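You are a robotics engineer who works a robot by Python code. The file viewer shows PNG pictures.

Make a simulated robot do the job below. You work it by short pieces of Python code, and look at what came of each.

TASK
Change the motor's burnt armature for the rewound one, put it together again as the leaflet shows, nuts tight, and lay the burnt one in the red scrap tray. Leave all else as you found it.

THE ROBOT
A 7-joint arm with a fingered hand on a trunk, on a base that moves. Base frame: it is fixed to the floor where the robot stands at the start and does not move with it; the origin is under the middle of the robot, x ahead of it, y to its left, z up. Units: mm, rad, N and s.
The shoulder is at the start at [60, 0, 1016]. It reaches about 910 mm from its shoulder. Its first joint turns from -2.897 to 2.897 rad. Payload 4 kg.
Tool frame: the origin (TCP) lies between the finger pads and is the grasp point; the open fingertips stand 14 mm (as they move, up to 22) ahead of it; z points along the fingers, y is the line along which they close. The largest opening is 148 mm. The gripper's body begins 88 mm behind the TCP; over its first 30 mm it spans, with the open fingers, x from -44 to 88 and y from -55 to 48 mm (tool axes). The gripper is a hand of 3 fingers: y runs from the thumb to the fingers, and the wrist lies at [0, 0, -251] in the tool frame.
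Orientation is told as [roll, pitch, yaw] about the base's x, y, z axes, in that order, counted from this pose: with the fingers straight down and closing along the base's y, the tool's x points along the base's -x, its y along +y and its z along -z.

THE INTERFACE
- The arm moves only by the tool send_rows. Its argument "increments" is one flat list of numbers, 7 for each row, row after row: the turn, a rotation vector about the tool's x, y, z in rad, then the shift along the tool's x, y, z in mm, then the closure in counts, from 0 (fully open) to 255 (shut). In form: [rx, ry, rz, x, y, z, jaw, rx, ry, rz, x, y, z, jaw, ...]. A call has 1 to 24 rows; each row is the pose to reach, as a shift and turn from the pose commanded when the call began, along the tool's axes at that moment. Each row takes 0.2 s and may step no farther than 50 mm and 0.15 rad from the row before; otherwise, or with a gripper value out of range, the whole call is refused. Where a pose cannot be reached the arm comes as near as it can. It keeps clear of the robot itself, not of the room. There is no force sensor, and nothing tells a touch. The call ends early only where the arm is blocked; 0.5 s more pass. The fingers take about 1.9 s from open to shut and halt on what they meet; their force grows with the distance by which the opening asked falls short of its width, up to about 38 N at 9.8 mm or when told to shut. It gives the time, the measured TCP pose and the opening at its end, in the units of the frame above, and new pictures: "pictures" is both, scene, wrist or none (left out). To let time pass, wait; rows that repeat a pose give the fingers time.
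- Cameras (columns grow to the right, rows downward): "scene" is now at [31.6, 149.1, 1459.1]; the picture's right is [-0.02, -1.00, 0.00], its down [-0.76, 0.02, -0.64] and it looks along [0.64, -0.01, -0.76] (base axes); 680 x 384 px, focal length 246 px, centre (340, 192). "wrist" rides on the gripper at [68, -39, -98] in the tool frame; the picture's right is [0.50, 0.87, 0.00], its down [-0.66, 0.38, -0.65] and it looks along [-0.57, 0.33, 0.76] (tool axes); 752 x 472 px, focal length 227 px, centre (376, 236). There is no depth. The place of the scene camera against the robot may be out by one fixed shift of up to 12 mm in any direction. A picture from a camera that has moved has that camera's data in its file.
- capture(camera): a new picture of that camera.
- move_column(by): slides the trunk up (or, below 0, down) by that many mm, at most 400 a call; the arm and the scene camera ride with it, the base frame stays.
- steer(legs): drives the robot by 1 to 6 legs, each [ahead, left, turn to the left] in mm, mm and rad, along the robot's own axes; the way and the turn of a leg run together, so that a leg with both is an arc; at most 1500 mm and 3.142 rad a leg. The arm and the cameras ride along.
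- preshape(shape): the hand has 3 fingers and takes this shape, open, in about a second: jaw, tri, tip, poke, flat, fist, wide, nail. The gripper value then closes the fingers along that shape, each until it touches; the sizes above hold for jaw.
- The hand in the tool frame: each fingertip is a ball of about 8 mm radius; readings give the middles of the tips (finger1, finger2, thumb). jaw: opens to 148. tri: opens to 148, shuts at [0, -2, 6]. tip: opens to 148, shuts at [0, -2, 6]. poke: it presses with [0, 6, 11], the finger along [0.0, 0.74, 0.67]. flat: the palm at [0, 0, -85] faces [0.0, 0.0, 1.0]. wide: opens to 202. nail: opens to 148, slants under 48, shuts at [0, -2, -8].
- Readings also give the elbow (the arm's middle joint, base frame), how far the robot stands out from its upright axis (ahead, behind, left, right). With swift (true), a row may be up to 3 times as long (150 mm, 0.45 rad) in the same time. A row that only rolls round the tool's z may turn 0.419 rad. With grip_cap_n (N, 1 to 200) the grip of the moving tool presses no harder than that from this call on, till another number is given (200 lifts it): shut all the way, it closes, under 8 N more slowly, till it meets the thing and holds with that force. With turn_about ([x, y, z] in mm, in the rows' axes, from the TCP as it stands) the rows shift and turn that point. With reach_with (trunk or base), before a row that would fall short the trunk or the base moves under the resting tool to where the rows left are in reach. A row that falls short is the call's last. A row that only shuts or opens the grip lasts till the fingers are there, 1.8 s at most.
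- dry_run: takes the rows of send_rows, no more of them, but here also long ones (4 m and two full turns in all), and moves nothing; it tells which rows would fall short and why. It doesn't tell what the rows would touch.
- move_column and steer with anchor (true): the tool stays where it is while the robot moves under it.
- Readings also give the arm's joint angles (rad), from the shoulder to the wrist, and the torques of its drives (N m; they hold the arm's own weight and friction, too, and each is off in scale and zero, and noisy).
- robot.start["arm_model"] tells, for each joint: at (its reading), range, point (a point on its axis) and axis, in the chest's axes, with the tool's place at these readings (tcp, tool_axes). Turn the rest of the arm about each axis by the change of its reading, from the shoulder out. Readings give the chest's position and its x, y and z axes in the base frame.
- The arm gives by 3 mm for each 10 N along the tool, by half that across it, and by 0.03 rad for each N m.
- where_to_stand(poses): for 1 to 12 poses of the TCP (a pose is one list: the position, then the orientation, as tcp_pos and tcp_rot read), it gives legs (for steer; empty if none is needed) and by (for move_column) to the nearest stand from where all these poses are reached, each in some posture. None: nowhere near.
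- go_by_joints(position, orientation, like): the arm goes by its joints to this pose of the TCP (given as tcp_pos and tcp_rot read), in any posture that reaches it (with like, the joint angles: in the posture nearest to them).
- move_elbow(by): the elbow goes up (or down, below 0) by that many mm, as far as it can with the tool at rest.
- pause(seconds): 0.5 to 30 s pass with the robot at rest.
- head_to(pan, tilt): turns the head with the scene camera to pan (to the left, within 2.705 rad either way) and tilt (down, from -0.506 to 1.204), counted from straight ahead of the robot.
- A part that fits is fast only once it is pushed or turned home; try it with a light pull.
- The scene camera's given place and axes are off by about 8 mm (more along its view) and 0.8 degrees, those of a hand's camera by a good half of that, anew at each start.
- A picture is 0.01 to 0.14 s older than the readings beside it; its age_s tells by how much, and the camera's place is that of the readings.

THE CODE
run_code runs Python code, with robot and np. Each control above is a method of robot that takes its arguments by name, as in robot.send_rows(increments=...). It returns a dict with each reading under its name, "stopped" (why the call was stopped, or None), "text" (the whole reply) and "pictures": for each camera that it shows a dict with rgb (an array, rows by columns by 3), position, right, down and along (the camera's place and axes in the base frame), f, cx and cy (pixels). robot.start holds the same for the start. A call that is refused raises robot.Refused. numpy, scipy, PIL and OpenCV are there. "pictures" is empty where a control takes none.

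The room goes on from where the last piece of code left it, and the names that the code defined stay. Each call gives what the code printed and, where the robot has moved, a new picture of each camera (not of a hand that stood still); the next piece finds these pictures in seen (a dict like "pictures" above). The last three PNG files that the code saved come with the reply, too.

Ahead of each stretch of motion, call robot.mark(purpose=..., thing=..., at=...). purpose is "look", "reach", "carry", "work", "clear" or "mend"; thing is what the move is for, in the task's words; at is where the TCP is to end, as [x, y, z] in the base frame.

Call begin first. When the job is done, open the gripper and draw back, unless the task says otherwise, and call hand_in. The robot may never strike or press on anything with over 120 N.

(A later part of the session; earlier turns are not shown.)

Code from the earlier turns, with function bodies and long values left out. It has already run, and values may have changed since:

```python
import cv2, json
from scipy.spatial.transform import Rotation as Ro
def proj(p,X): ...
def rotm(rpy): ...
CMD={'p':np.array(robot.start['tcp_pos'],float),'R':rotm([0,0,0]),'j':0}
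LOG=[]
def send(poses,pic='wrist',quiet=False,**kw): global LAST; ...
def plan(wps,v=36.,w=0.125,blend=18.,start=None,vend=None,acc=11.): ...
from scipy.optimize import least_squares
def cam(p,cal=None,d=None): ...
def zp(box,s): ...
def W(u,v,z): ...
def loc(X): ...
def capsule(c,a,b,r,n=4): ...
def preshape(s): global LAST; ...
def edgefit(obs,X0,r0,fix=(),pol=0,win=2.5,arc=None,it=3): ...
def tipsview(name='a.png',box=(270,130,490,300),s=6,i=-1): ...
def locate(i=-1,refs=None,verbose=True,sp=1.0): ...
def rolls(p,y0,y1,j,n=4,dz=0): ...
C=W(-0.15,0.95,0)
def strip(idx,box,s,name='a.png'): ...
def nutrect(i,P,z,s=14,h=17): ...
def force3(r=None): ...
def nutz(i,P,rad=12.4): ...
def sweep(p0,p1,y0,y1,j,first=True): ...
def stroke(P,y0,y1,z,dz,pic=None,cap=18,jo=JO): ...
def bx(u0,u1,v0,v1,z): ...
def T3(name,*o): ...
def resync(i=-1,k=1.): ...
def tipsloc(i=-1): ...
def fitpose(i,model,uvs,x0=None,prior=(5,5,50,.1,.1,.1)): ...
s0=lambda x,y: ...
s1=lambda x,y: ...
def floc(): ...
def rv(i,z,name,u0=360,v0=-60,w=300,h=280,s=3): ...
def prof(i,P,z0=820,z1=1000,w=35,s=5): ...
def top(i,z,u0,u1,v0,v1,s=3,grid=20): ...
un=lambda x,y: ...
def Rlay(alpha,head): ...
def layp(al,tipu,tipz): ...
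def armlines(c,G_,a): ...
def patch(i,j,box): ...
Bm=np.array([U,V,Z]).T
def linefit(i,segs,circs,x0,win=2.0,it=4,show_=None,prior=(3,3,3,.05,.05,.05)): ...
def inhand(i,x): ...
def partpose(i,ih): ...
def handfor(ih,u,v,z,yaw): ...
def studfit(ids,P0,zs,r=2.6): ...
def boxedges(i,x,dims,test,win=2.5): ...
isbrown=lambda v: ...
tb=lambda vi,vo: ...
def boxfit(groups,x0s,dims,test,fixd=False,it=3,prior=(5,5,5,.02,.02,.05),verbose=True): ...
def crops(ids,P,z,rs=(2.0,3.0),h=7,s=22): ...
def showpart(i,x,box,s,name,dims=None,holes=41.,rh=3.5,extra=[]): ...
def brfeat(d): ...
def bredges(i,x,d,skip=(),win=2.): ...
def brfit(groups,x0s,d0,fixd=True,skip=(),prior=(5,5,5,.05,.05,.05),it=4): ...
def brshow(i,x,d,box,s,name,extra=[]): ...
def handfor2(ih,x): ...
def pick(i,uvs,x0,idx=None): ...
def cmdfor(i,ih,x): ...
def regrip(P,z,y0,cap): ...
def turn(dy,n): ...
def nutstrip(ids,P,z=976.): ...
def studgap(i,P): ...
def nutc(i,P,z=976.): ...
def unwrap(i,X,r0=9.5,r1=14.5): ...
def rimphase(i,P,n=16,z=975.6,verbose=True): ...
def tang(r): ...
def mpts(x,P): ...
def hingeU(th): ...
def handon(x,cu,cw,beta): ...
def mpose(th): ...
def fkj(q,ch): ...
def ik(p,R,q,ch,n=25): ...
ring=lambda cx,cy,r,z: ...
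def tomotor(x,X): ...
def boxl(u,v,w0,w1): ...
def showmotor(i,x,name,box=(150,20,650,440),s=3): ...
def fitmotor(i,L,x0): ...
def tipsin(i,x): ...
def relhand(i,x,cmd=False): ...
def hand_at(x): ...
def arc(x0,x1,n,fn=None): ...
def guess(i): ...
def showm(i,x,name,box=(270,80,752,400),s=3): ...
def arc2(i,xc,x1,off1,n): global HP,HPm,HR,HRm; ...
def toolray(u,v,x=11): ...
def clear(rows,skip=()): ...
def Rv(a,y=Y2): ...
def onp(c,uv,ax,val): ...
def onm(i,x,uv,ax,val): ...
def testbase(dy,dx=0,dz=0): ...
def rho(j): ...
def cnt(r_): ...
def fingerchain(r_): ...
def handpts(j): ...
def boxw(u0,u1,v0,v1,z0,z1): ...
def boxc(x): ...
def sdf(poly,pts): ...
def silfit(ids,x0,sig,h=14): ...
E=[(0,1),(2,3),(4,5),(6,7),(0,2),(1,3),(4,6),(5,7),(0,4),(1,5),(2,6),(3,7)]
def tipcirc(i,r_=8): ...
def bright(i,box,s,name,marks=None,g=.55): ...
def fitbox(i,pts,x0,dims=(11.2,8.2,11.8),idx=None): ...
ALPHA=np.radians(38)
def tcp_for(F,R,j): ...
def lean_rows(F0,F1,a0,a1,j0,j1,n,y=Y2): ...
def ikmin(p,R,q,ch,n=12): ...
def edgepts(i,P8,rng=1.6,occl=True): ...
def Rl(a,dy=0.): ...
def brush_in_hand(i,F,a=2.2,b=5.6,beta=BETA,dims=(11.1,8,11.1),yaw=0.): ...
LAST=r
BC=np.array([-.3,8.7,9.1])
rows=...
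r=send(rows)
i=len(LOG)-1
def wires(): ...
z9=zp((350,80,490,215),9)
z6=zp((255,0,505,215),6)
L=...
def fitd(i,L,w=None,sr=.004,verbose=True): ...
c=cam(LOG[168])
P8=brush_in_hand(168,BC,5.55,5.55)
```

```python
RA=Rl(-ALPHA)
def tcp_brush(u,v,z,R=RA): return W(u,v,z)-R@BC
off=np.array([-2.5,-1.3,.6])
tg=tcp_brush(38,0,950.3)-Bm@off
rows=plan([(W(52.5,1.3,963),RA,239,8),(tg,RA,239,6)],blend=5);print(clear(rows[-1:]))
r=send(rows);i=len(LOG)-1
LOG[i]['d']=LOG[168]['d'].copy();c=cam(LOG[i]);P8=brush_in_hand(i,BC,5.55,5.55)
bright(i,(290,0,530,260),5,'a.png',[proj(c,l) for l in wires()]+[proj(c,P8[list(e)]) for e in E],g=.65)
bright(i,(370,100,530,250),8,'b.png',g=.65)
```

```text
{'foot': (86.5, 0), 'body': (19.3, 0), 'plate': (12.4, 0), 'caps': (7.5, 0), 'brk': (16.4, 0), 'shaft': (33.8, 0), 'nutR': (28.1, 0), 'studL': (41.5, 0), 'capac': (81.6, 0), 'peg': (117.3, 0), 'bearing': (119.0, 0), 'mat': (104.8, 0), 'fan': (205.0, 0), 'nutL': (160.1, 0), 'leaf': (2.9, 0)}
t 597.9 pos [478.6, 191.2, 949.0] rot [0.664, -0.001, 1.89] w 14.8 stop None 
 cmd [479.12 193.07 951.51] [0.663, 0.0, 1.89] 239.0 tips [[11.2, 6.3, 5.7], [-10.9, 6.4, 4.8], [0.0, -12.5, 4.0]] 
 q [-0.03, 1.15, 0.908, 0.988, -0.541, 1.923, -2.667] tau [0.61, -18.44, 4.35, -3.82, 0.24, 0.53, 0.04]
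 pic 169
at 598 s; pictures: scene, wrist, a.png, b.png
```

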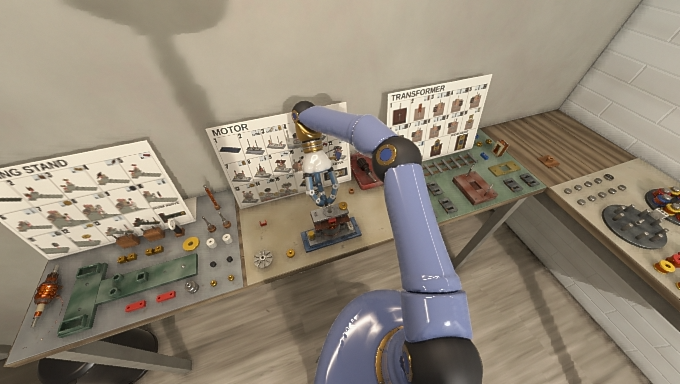

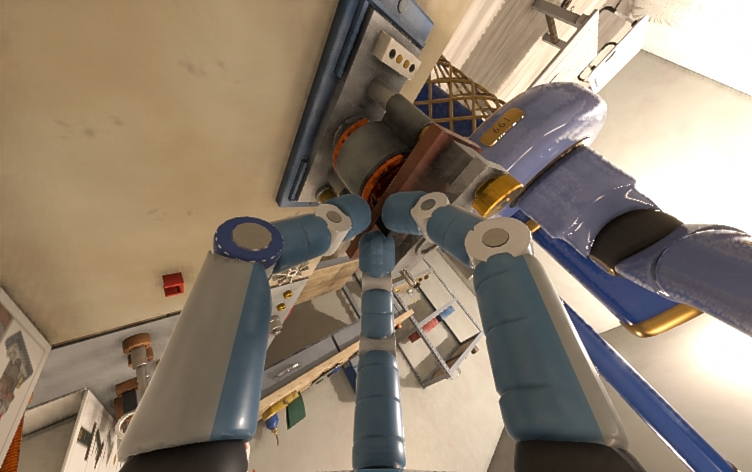

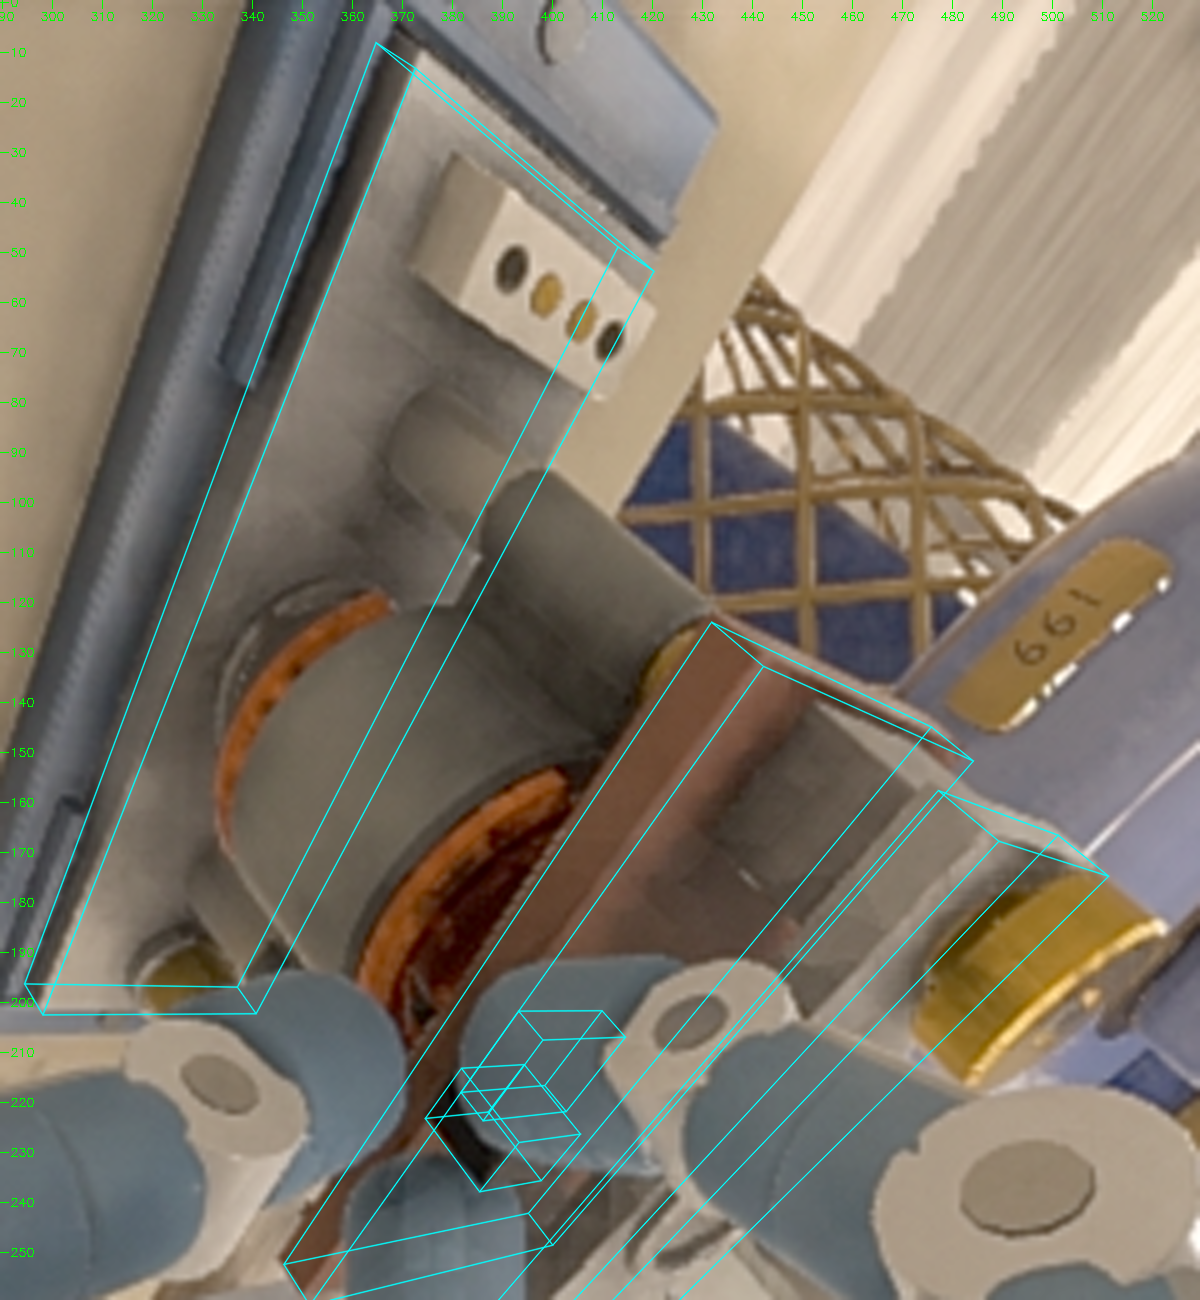

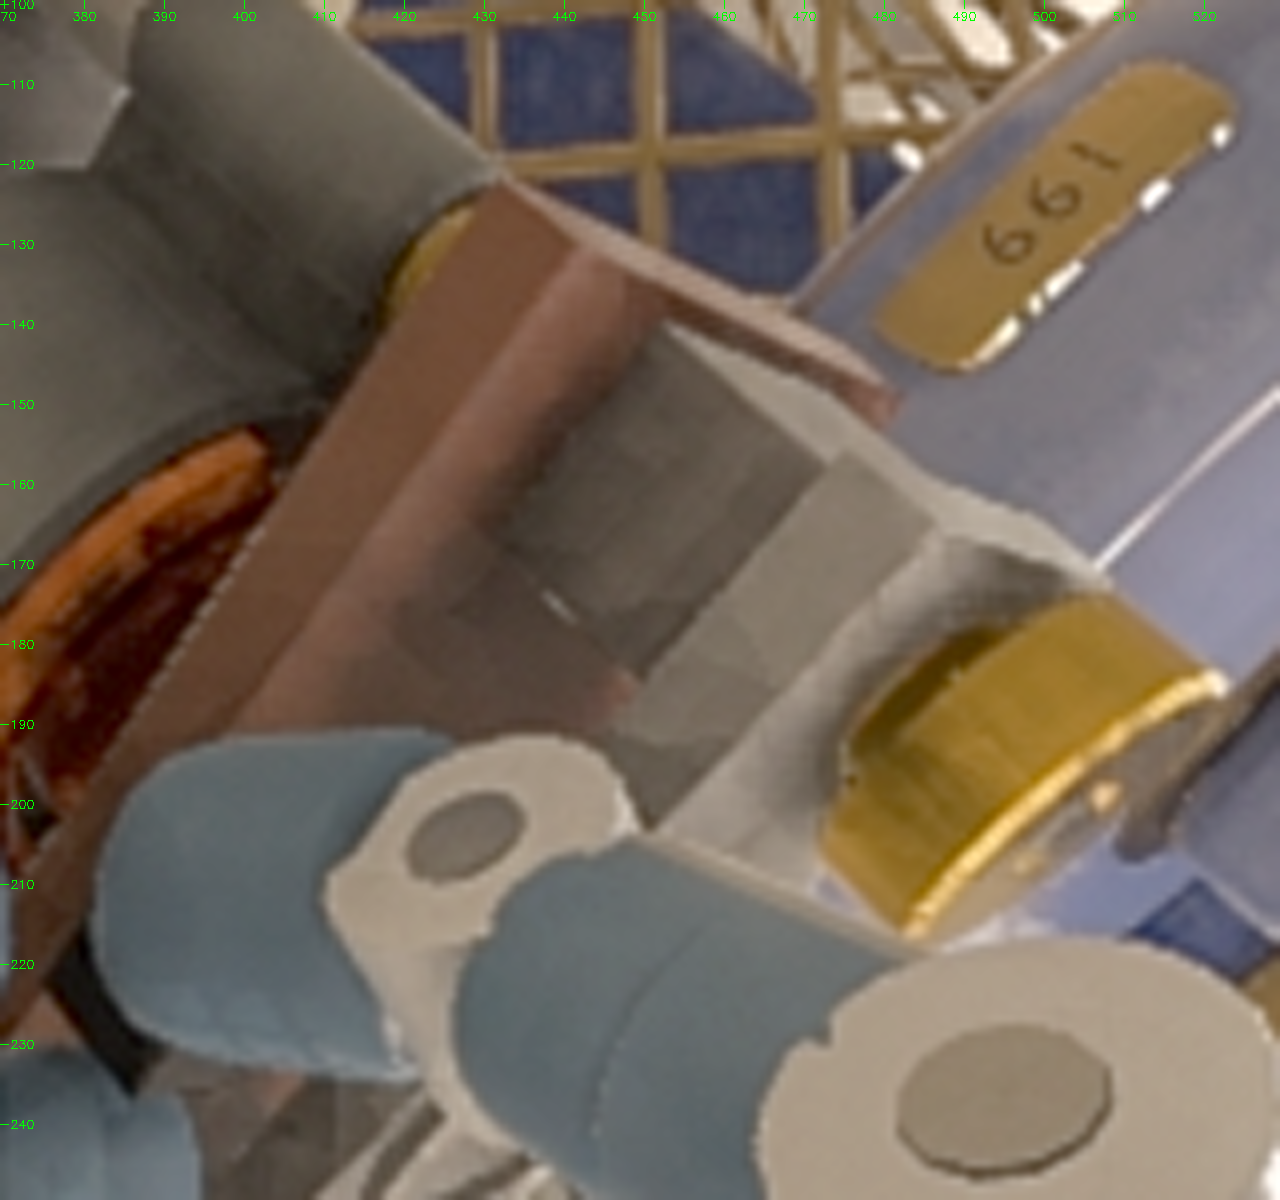

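```python
bright(169,(335,215,435,290),13,'a.png',g=.65)
```

```text
at 598 s; pictures: a.png
```

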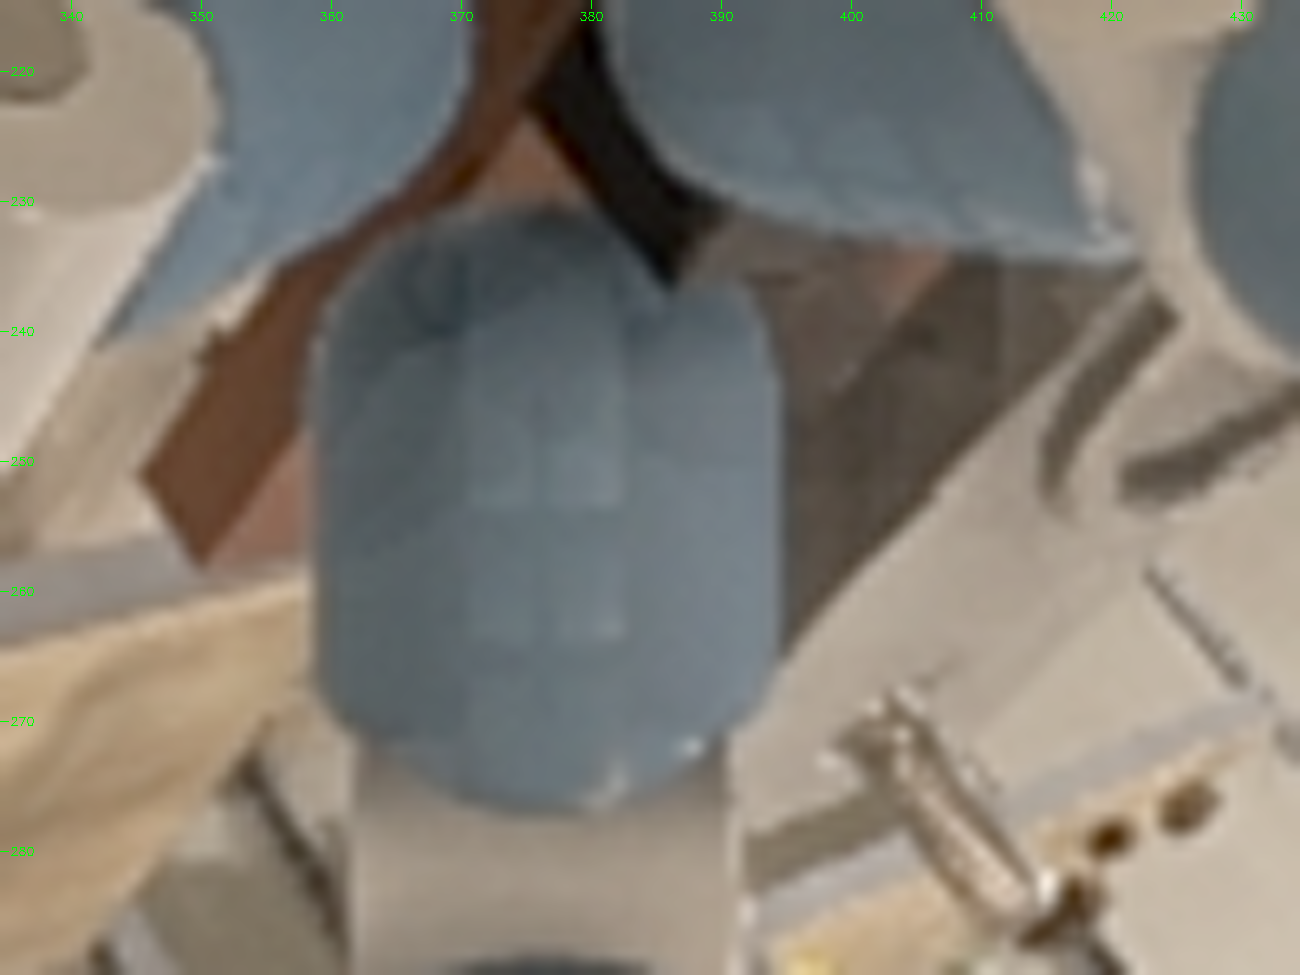

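```python
z8=zp((370,100,530,250),8);z13=zp((335,215,435,290),13);z5=zp((290,0,530,260),5)
L169=[((29.6,-51.56,928.6),z8(497,178)),((29.6,-51.56,936.5),z8(578,246)),((-29.6,-51.56,936.5),z8(905,402)),((19.9,-51.9,954.8),z8(843,452)),((19.9,-51.9,962.7),z8(942,530)),
((29.6,51.56,928.6),z13(134,476)),((29.6,51.56,936.5),z13(201,576)),((26,75.5,847),z5(42,1018)),((26,-75.5,847),z5(420,52))]
for sr in(.002,.006):
    fitd(169,L169,[1]*7+[.3,.3],sr=sr)
    P8=brush_in_hand(169,BC,5.55,5.55);print('brush centre',loc(P8.mean(0)))
fitd(169,L169[:3]+L169[5:7],sr=.004);print('plate only',loc(brush_in_hand(169,BC,5.55,5.55).mean(0)))
fitd(169,L169,[1]*7+[.3,.3],sr=.004);c=cam(LOG[169]);P8=brush_in_hand(169,BC,5.55,5.55)
bright(169,(335,200,435,290),13,'a.png',[proj(c,l) for l in wires()[:12]]+[proj(c,P8[list(e)]) for e in E],g=.6)
```

```text
d [-1.72  0.29  2.68] [-0.0037, -0.0001, -0.0011] TCP [ 50.16  -0.32 951.68] minus cmd [-2.8  -1.32  0.16] 
 res [[-0.7, 0.1], [-0.5, 0.5], [-0.0, 0.6], [1.0, -0.2], [0.6, 0.2], [-0.2, -0.9], [-0.2, -0.4], [-1.7, -2.9], [-1.4, 0.2]]
brush centre [ 37.7   -0.02 949.87]
 d [-1.68  0.31  2.61] [-0.0067, -0.0008, -0.0013] TCP [ 50.19  -0.3  951.61] minus cmd [-2.76 -1.3   0.1 ] 
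 res [[-0.8, 0.1], [-0.6, 0.4], [-0.1, 0.5], [0.9, -0.4], [0.6, 0.0], [0.0, -0.7], [0.1, -0.2], [-1.5, -2.5], [-1.7, 0.8]]
brush centre [ 37.74   0.   949.8 ]
 d [-2.1   0.61  2.09] [-0.0053, 0.0034, -0.0009] TCP [ 49.78  -0.   951.09] minus cmd [-3.18 -1.   -0.42] 
 res [[-0.2, -0.2], [0.1, 0.2], [0.3, 0.3], [-0.1, -0.4], [-0.0, 0.1]]
plate only [ 37.32   0.3  949.33]
 d [-1.69  0.3   2.62] [-0.0059, -0.0005, -0.0013] TCP [ 50.19  -0.31 951.62] minus cmd [-2.77 -1.31  0.11] 
 res [[-0.8, 0.1], [-0.6, 0.5], [-0.0, 0.5], [1.0, -0.3], [0.6, 0.1], [-0.0, -0.7], [0.0, -0.2], [-1.5, -2.6], [-1.6, 0.6]]
at 598 s; pictures: a.png
```

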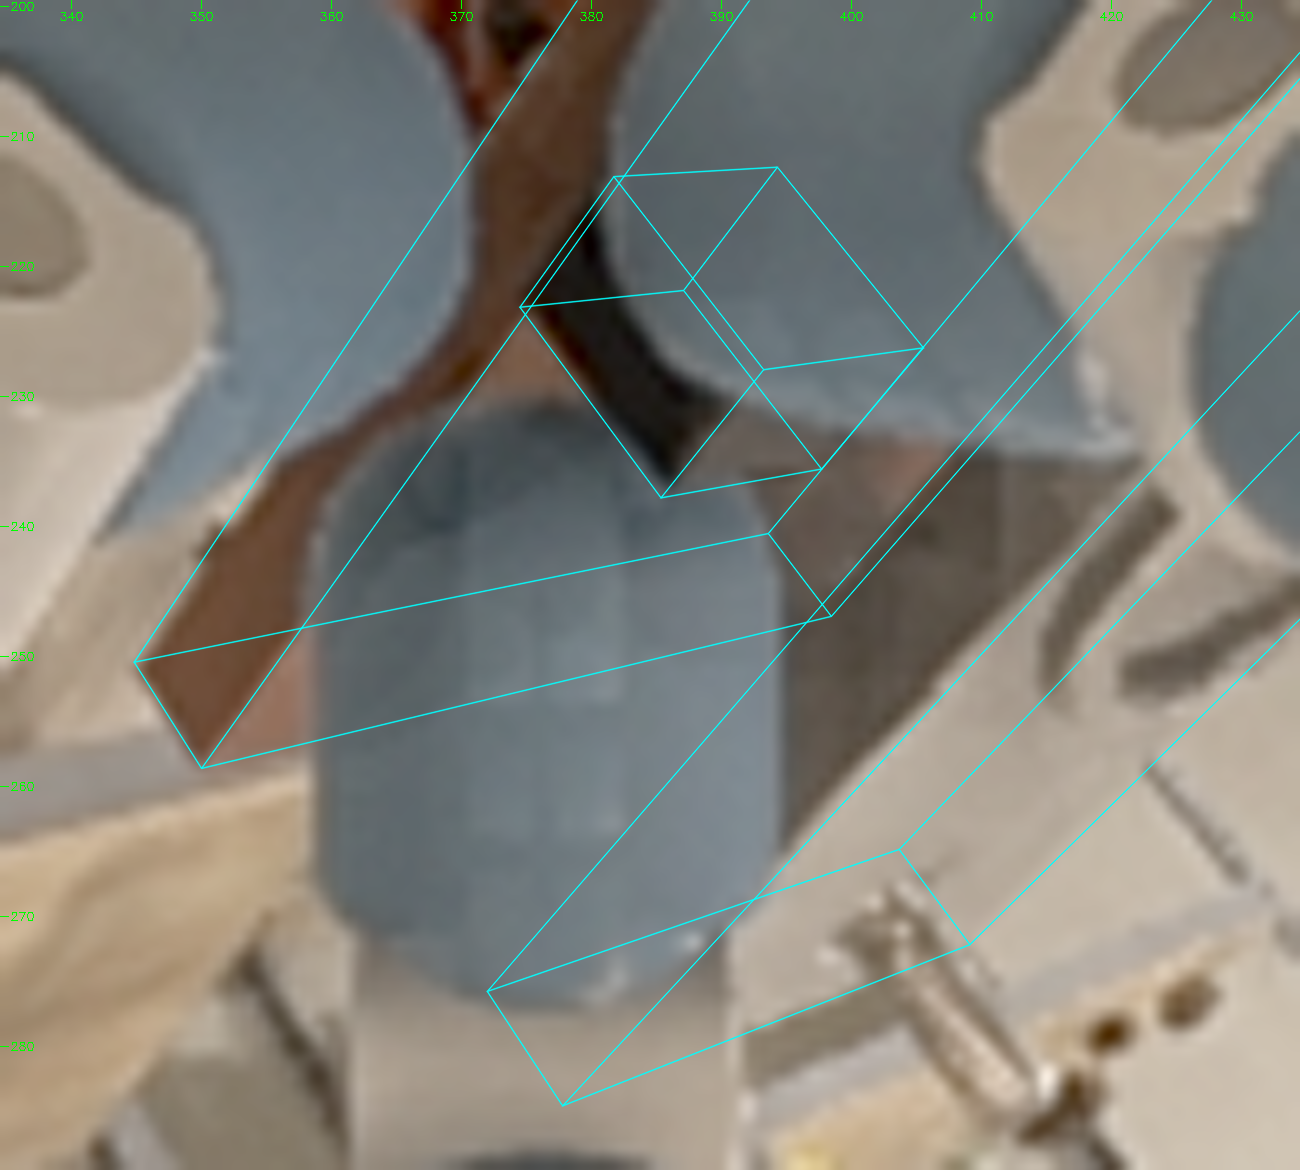

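```python
BC=np.array([-.3,9.05,9.7])
p0=CMD['p'].copy();p1=p0+Bm@[-8,0,-1.5]
r=send([(p0+Bm@[-2,0,-.5],RA,239),(p0+Bm@[-5.5,0,-1.2],RA,239),(p1,RA,239)]);i=len(LOG)-1
LOG[i]['d']=LOG[169]['d'].copy();c=cam(LOG[i])
def track(i,j,L,R=7,Sr=5):
    """follow the model corners of picture j (list L) into picture i"""
    g=lambda q:cv2.GaussianBlur(np.log(q['rgb'].astype(np.float32)+20),(0,0),.6)
    gi,gj=g(LOG[i]),g(LOG[j]);ci,cj=cam(LOG[i]),cam(LOG[j]);out=[]
    for X,uv in L:
        pr=proj(ci,W(*X))+np.array(uv)-proj(cj,W(*X));T=cv2.getRectSubPix(gj.mean(2),(2*R+1,2*R+1),(float(uv[0]),float(uv[1])))
        S=cv2.getRectSubPix(gi.mean(2),(2*(R+Sr)+1,)*2,(float(pr[0]),float(pr[1])));k=6
        cc=cv2.matchTemplate(cv2.resize(S,None,fx=k,fy=k,interpolation=cv2.INTER_CUBIC),cv2.resize(T,None,fx=k,fy=k,interpolation=cv2.INTER_CUBIC),cv2.TM_CCOEFF_NORMED)
        b,a=np.unravel_index(cc.argmax(),cc.shape)
        if cc.max()>.85: out.append((X,tuple(pr+np.array([a,b])/k-Sr)))
        else: print('  lost',X,round(float(cc.max()),2))
    return out
L170=track(i,169,L169[:7],R=5);fitd(i,L170,sr=.003);c=cam(LOG[i]);P8=brush_in_hand(i,BC,5.55,5.55);print('brush centre',loc(P8.mean(0)))
bright(i,(325,100,515,290),6,'a.png',[proj(c,l) for l in wires()[:18]]+[proj(c,P8[list(e)]) for e in E]+[np.array([m[1]]) for m in L170],g=.6)
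bright(i,(355,195,415,255),16,'b.png',g=.5)
```

```text
t 598.8 pos [470.0, 190.3, 948.2] rot [0.664, -0.001, 1.89] w 14.8 stop None 
 cmd [471.52 190.56 950.01] [0.663, 0.0, 1.89] 239 tips [[11.2, 6.3, 5.7], [-10.9, 6.4, 4.8], [0.0, -12.5, 4.0]] 
 q [-0.007, 1.131, 0.913, 1.051, -0.532, 1.892, -2.651] tau [0.23, -17.91, 4.52, -4.09, 0.34, 0.59, 0.07]
 pic 170
  lost (29.6, -51.56, 928.6) 0.67
 d [-1.54 -0.98  1.54] [-0.005, -0.0013, -0.0025] TCP [ 41.89   0.25 949.74] minus cmd [-3.07 -0.75 -0.27] 
 res [[-0.6, 0.5], [-0.4, 0.1], [0.8, -0.3], [0.3, 0.3], [-0.6, -1.4], [0.2, 0.6]]
brush centre [ 28.79   0.57 947.66]
at 599 s; pictures: scene, wrist, a.png, b.png
```

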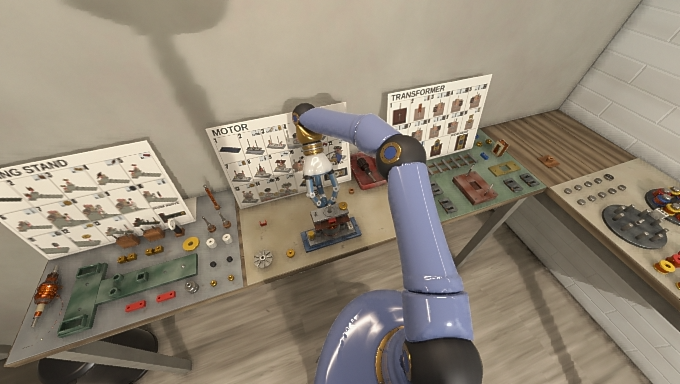

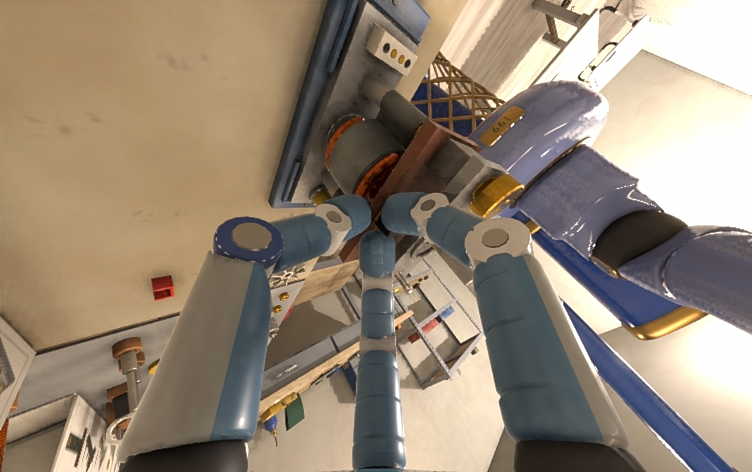

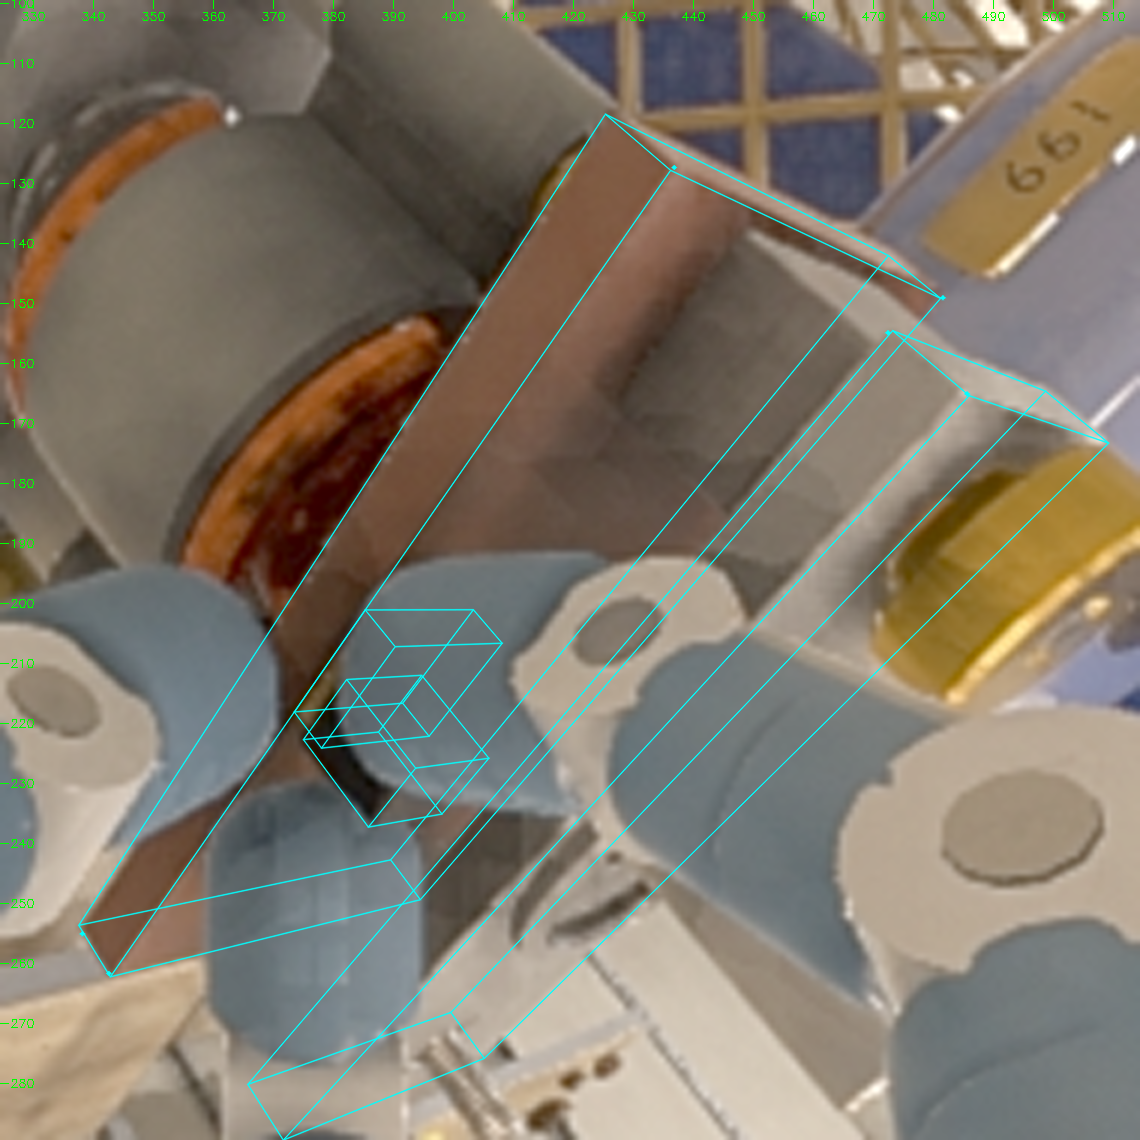

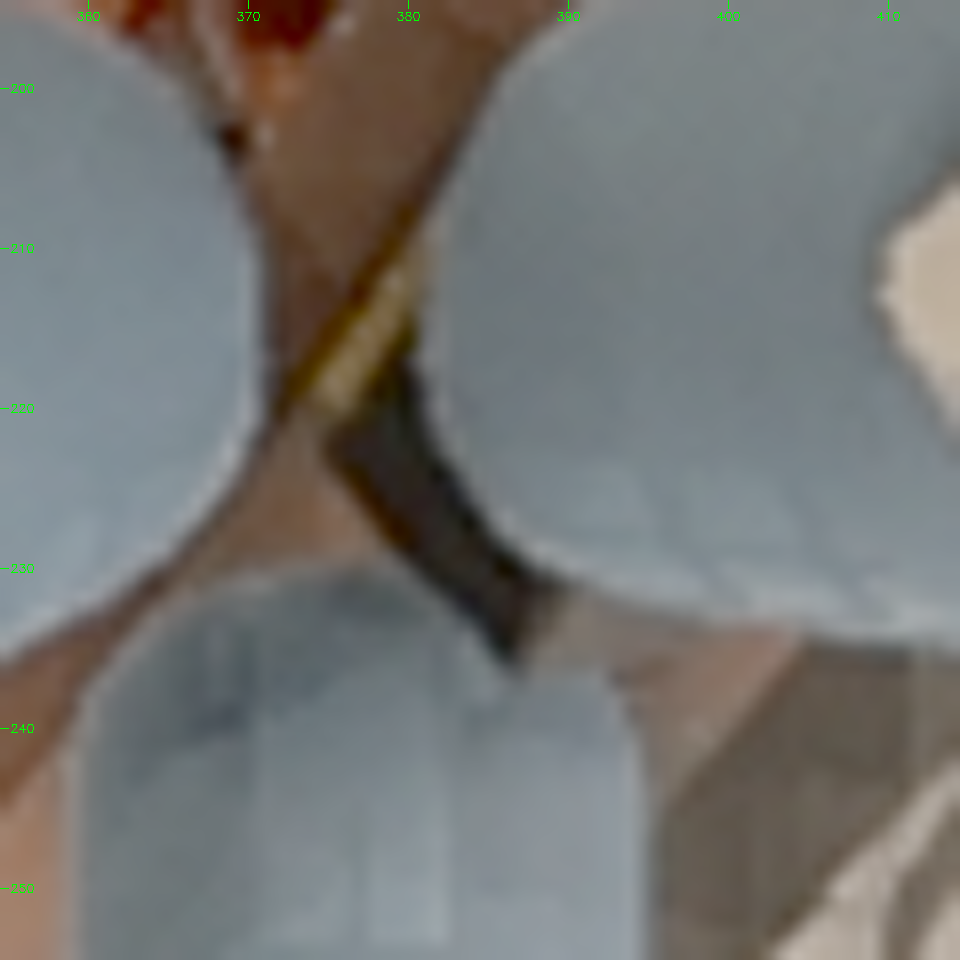

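```python
p0=CMD['p'].copy();p1=p0+Bm@[-6.6,-.3,0]
t0=np.array(LAST['joint torques'])
r=send([(p0+(p1-p0)*s,RA,239) for s in(.25,.55,.82,1)]);i=len(LOG)-1
LOG[i]['d']=LOG[170]['d'].copy()
L171=track(i,169,L169[:7],R=5);fitd(i,L171,sr=.003);c=cam(LOG[i]);P8=brush_in_hand(i,BC,5.55,5.55);print('brush centre',loc(P8.mean(0)),np.array(r['joint torques'])-t0)
bright(i,(325,100,515,290),6,'a.png',[proj(c,l) for l in wires()[:18]]+[proj(c,P8[list(e)]) for e in E]+[np.array([m[1]]) for m in L171],g=.6)
bright(i,(355,195,415,255),16,'b.png',g=.5)
```

```text
t 599.9 pos [463.5, 188.7, 948.6] rot [0.664, -0.001, 1.89] w 14.7 stop None 
 cmd [465.35 188.2  950.01] [0.663, 0.0, 1.89] 239 tips [[11.2, 6.3, 5.7], [-10.9, 6.4, 4.8], [0.0, -12.5, 4.0]] 
 q [0.012, 1.114, 0.918, 1.098, -0.524, 1.869, -2.637] tau [0.09, -17.65, 4.68, -3.98, 0.28, 0.57, 0.03]
 pic 171
  lost (29.6, -51.56, 928.6) 0.69
  lost (29.6, -51.56, 936.5) 0.83
  lost (29.6, 51.56, 928.6) 0.74
 d [-1.42 -1.53  1.49] [-0.002, -0.0075, -0.0021] TCP [ 35.34   0.22 950.09] minus cmd [-3.02 -0.48  0.08] 
 res [[-1.4, -0.7], [0.4, -0.1], [0.6, 0.7], [-0.1, -0.3]]
brush centre [ 22.25   0.55 947.93] [-0.14  0.26  0.16  0.11 -0.06 -0.02 -0.04]
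at 600 s; pictures: scene, wrist, a.png, b.png
```

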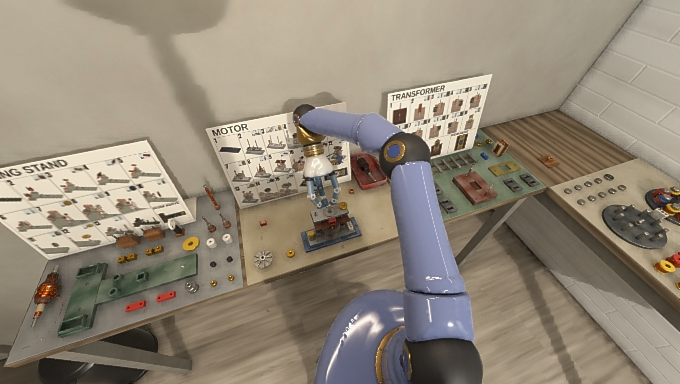

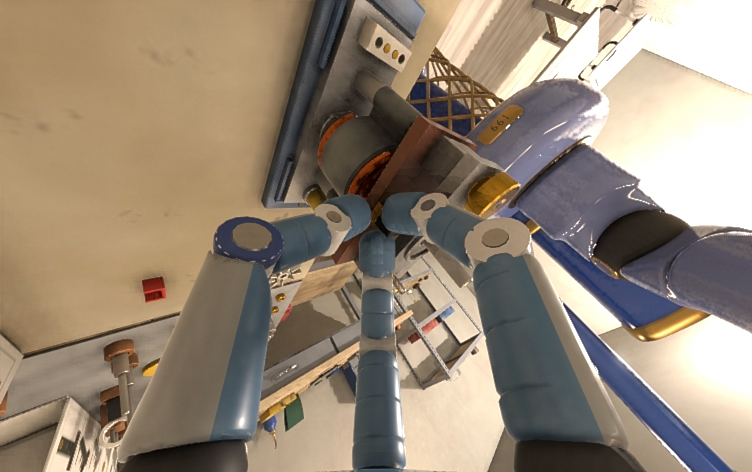

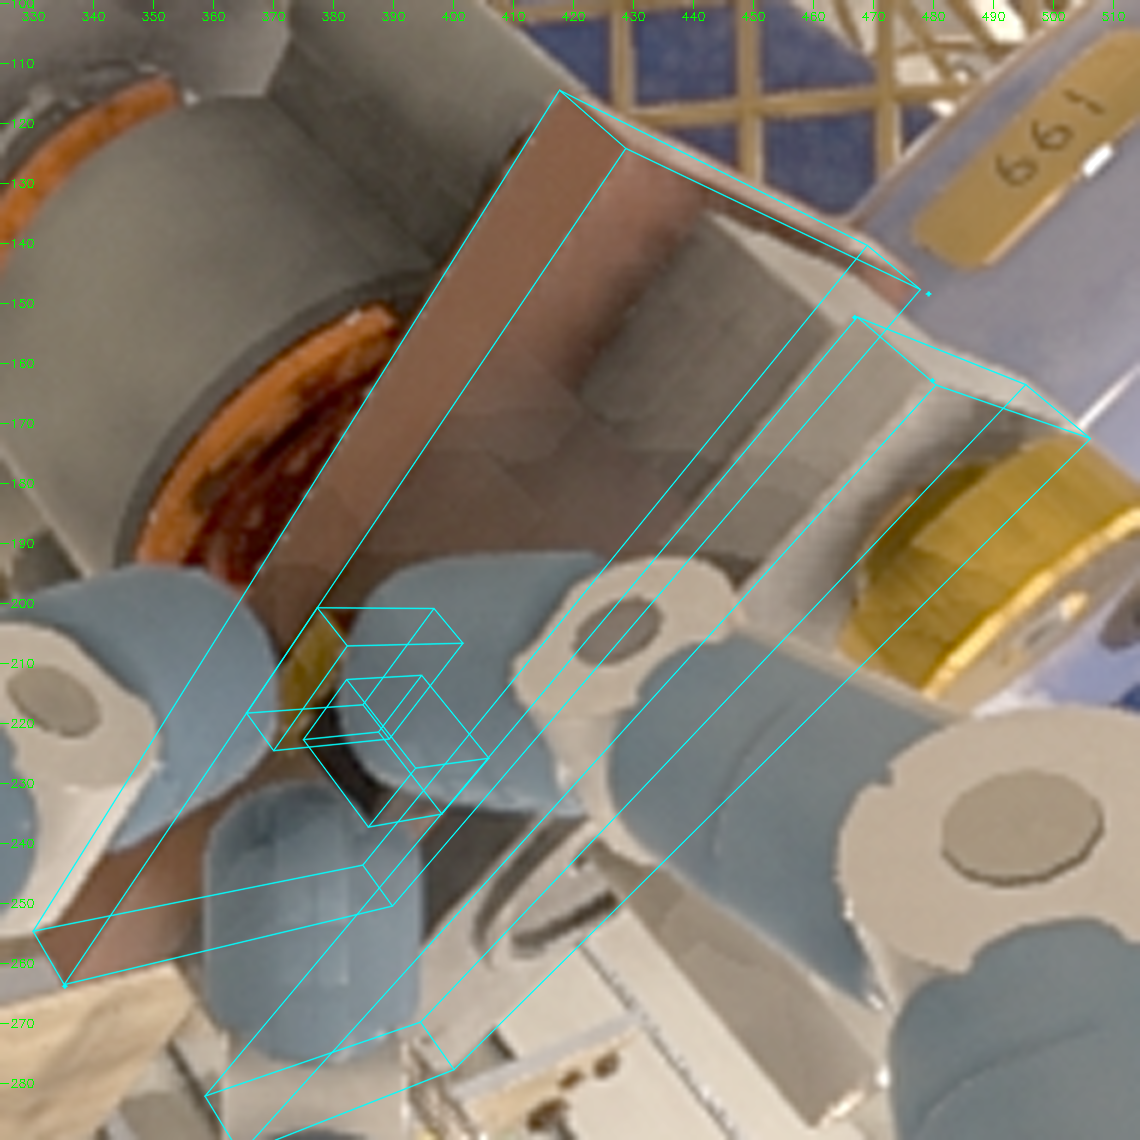

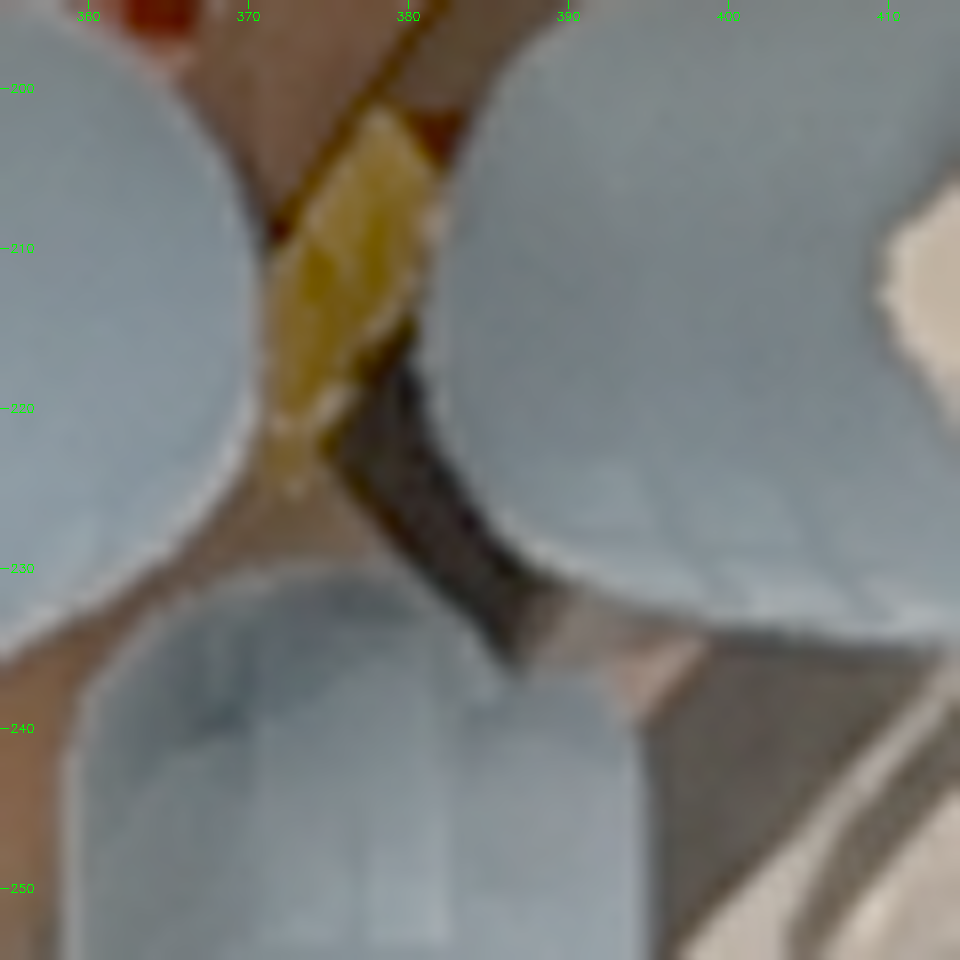

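```python
p0=CMD['p'].copy();p1=p0+Bm@[-.7,-.3,-1.7]
r=send([(p1,RA,239),(p1,RA,239),(p1,RA,226)]);i=len(LOG)-1
bright(i,(355,190,415,250),16,'b.png',g=.5)
p2=W(50,1,971)
r=send(plan([(p1+Bm@[8,0,3],RA,226,5),(p2,RA,226,10)],blend=4));i=len(LOG)-1
bright(i,(345,160,415,230),14,'a.png',g=.55)
```

```text
t 601.0 pos [464.8, 187.4, 948.0] rot [0.664, -0.001, 1.89] w 17.2 stop None 
 cmd [464.78 187.7  948.31] [0.663, 0.0, 1.89] 226 tips [[12.7, 6.4, 4.7], [-13.3, 8.1, 4.8], [0.9, -17.0, 6.5]] 
 q [0.012, 1.115, 0.918, 1.101, -0.524, 1.868, -2.637] tau [-0.26, -17.02, 4.48, -3.99, 0.27, 0.74, 0.0]
 pic 172
t 602.3 pos [475.4, 192.4, 969.8] rot [0.662, 0.001, 1.889] w 16.9 stop None 
 cmd [476.31 192.14 971.  ] [0.663, 0.0, 1.89] 226.0 tips [[13.9, 8.7, 5.7], [-13.0, 8.3, 5.8], [0.9, -17.0, 6.5]] 
 q [-0.026, 1.115, 0.916, 0.993, -0.522, 1.946, -2.66] tau [-0.28, -17.22, 4.26, -4.47, 0.19, 0.69, 0.0]
 pic 173
at 602 s; pictures: scene, wrist, b.png, a.png
```

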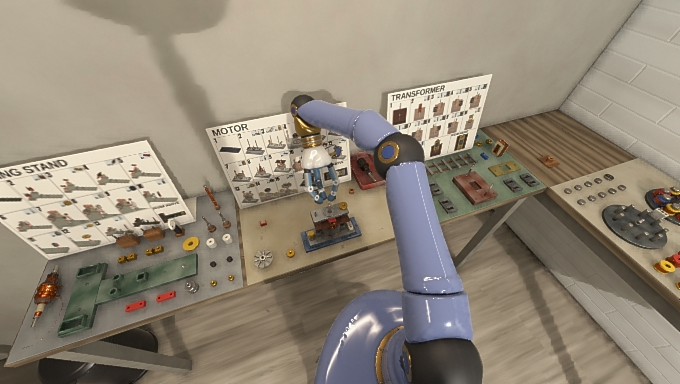

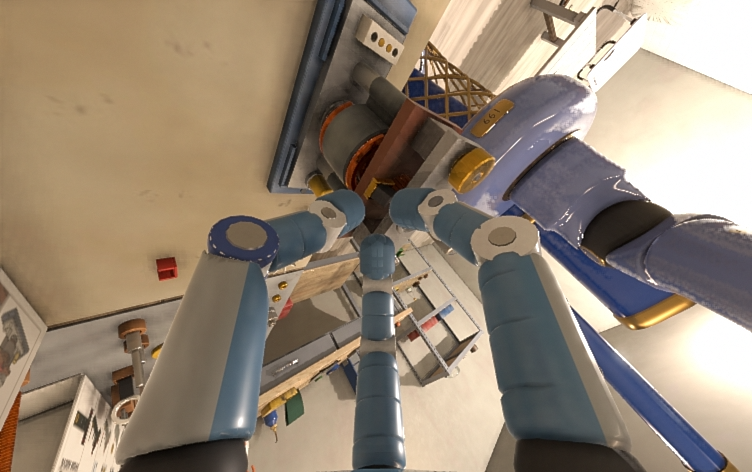

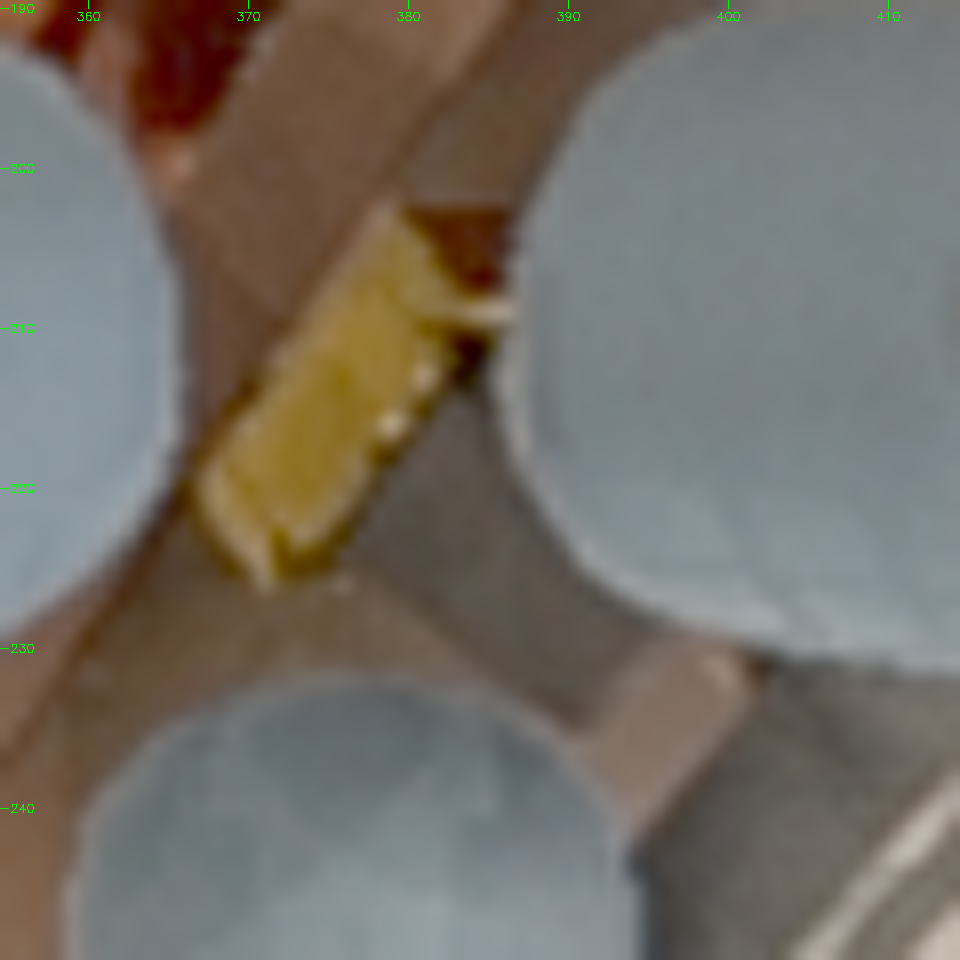

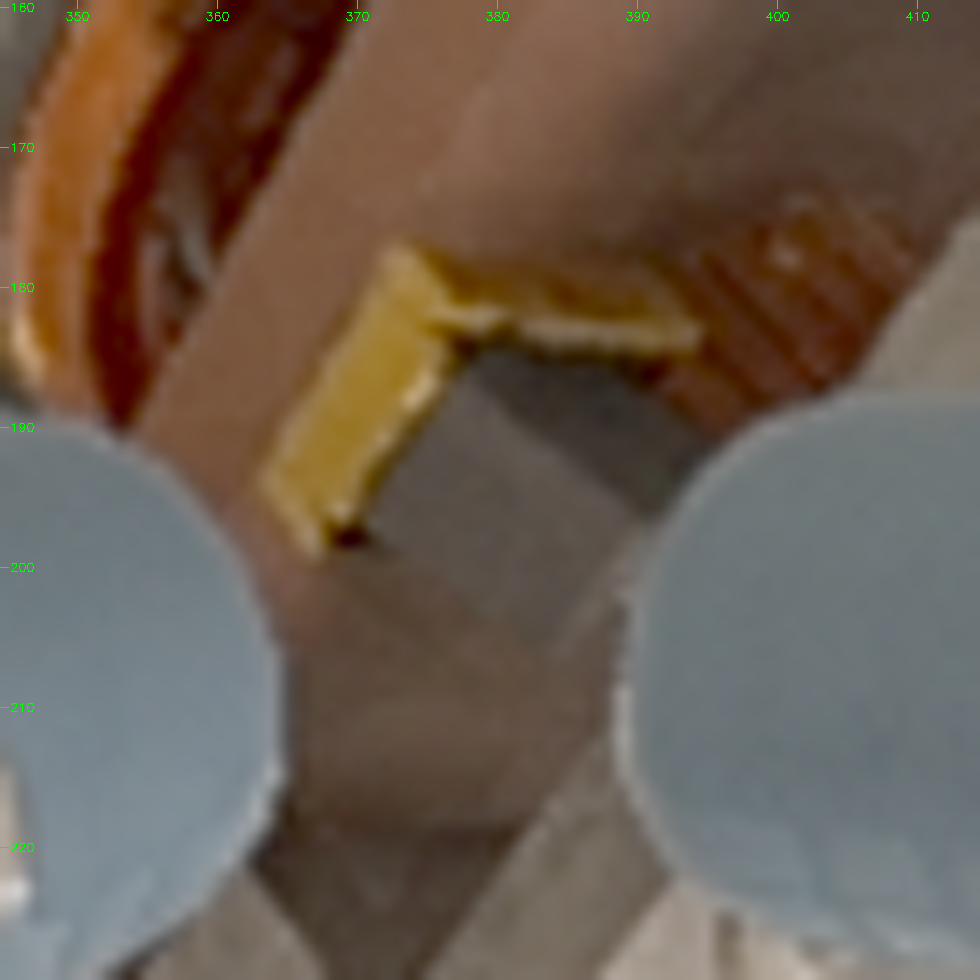

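```python
LOG[173]['d']=LOG[168]['d'].copy()
L168=L[:11];L173=track(173,168,L168[:5],R=5)
z14=zp((345,160,415,230),14)
L173+=[((29.6,-6.85,936.5),z14(398,238)),((29.6,-6.85,941.5),z14(450,305)),((12.4,-6.85,941.5),z14(706,330)),((29.6,6.85,936.5),z14(256,478)),((29.6,6.85,941.5),z14(312,562))]
fitd(173,L173,sr=.003);c=cam(LOG[173])
def tilted(x,d=(11.1,8,11.1)):
    P=np.array([[-a*d[0],b*d[1]/2,h*d[2]] for a in(1,0) for b in(-1,1) for h in(0,1)]);return C+(Ro.from_rotvec([0,-x[3],0]).apply(P)+x[:3])@Bm.T
pts=np.array([z14(*p) for p in[(465,372),(655,515),(358,530),(548,652)]])
o=least_squares(lambda x:np.r_[(proj(c,tilted(x)[[4,5,6,7]])-pts).ravel(),(x[2]-11.1*np.sin(x[3])-936.5)*3],[28.5,0,941,.4]);print(o.x,np.degrees(o.x[3]),o.fun.round(1))
P8=tilted(o.x);bright(173,(345,160,415,230),14,'a.png',[proj(c,l) for l in wires()[12:18]]+[proj(c,P8[list(e)]) for e in E],g=.55)
XT=o.x.copy()
```

```text
d [-1.48 -0.6   1.67] [-0.008, 0.0022, -0.0076] TCP [ 47.74   0.94 971.47] minus cmd [-2.26 -0.06  0.47] 
 res [[1.2, 1.2], [-0.9, -0.2], [0.2, 0.5], [0.5, 0.0], [0.7, -0.0], [-0.6, -0.2], [0.0, 0.2], [-0.7, -0.1], [-0.5, -0.4], [-0.5, -1.2]]
[ 28.14   0.28 942.33   0.55] 31.683252830639994 [-1.2  0.4 -0.2  0.5  0.4 -1.1  1.   0.1  0. ]
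at 602 s; pictures: a.png
```

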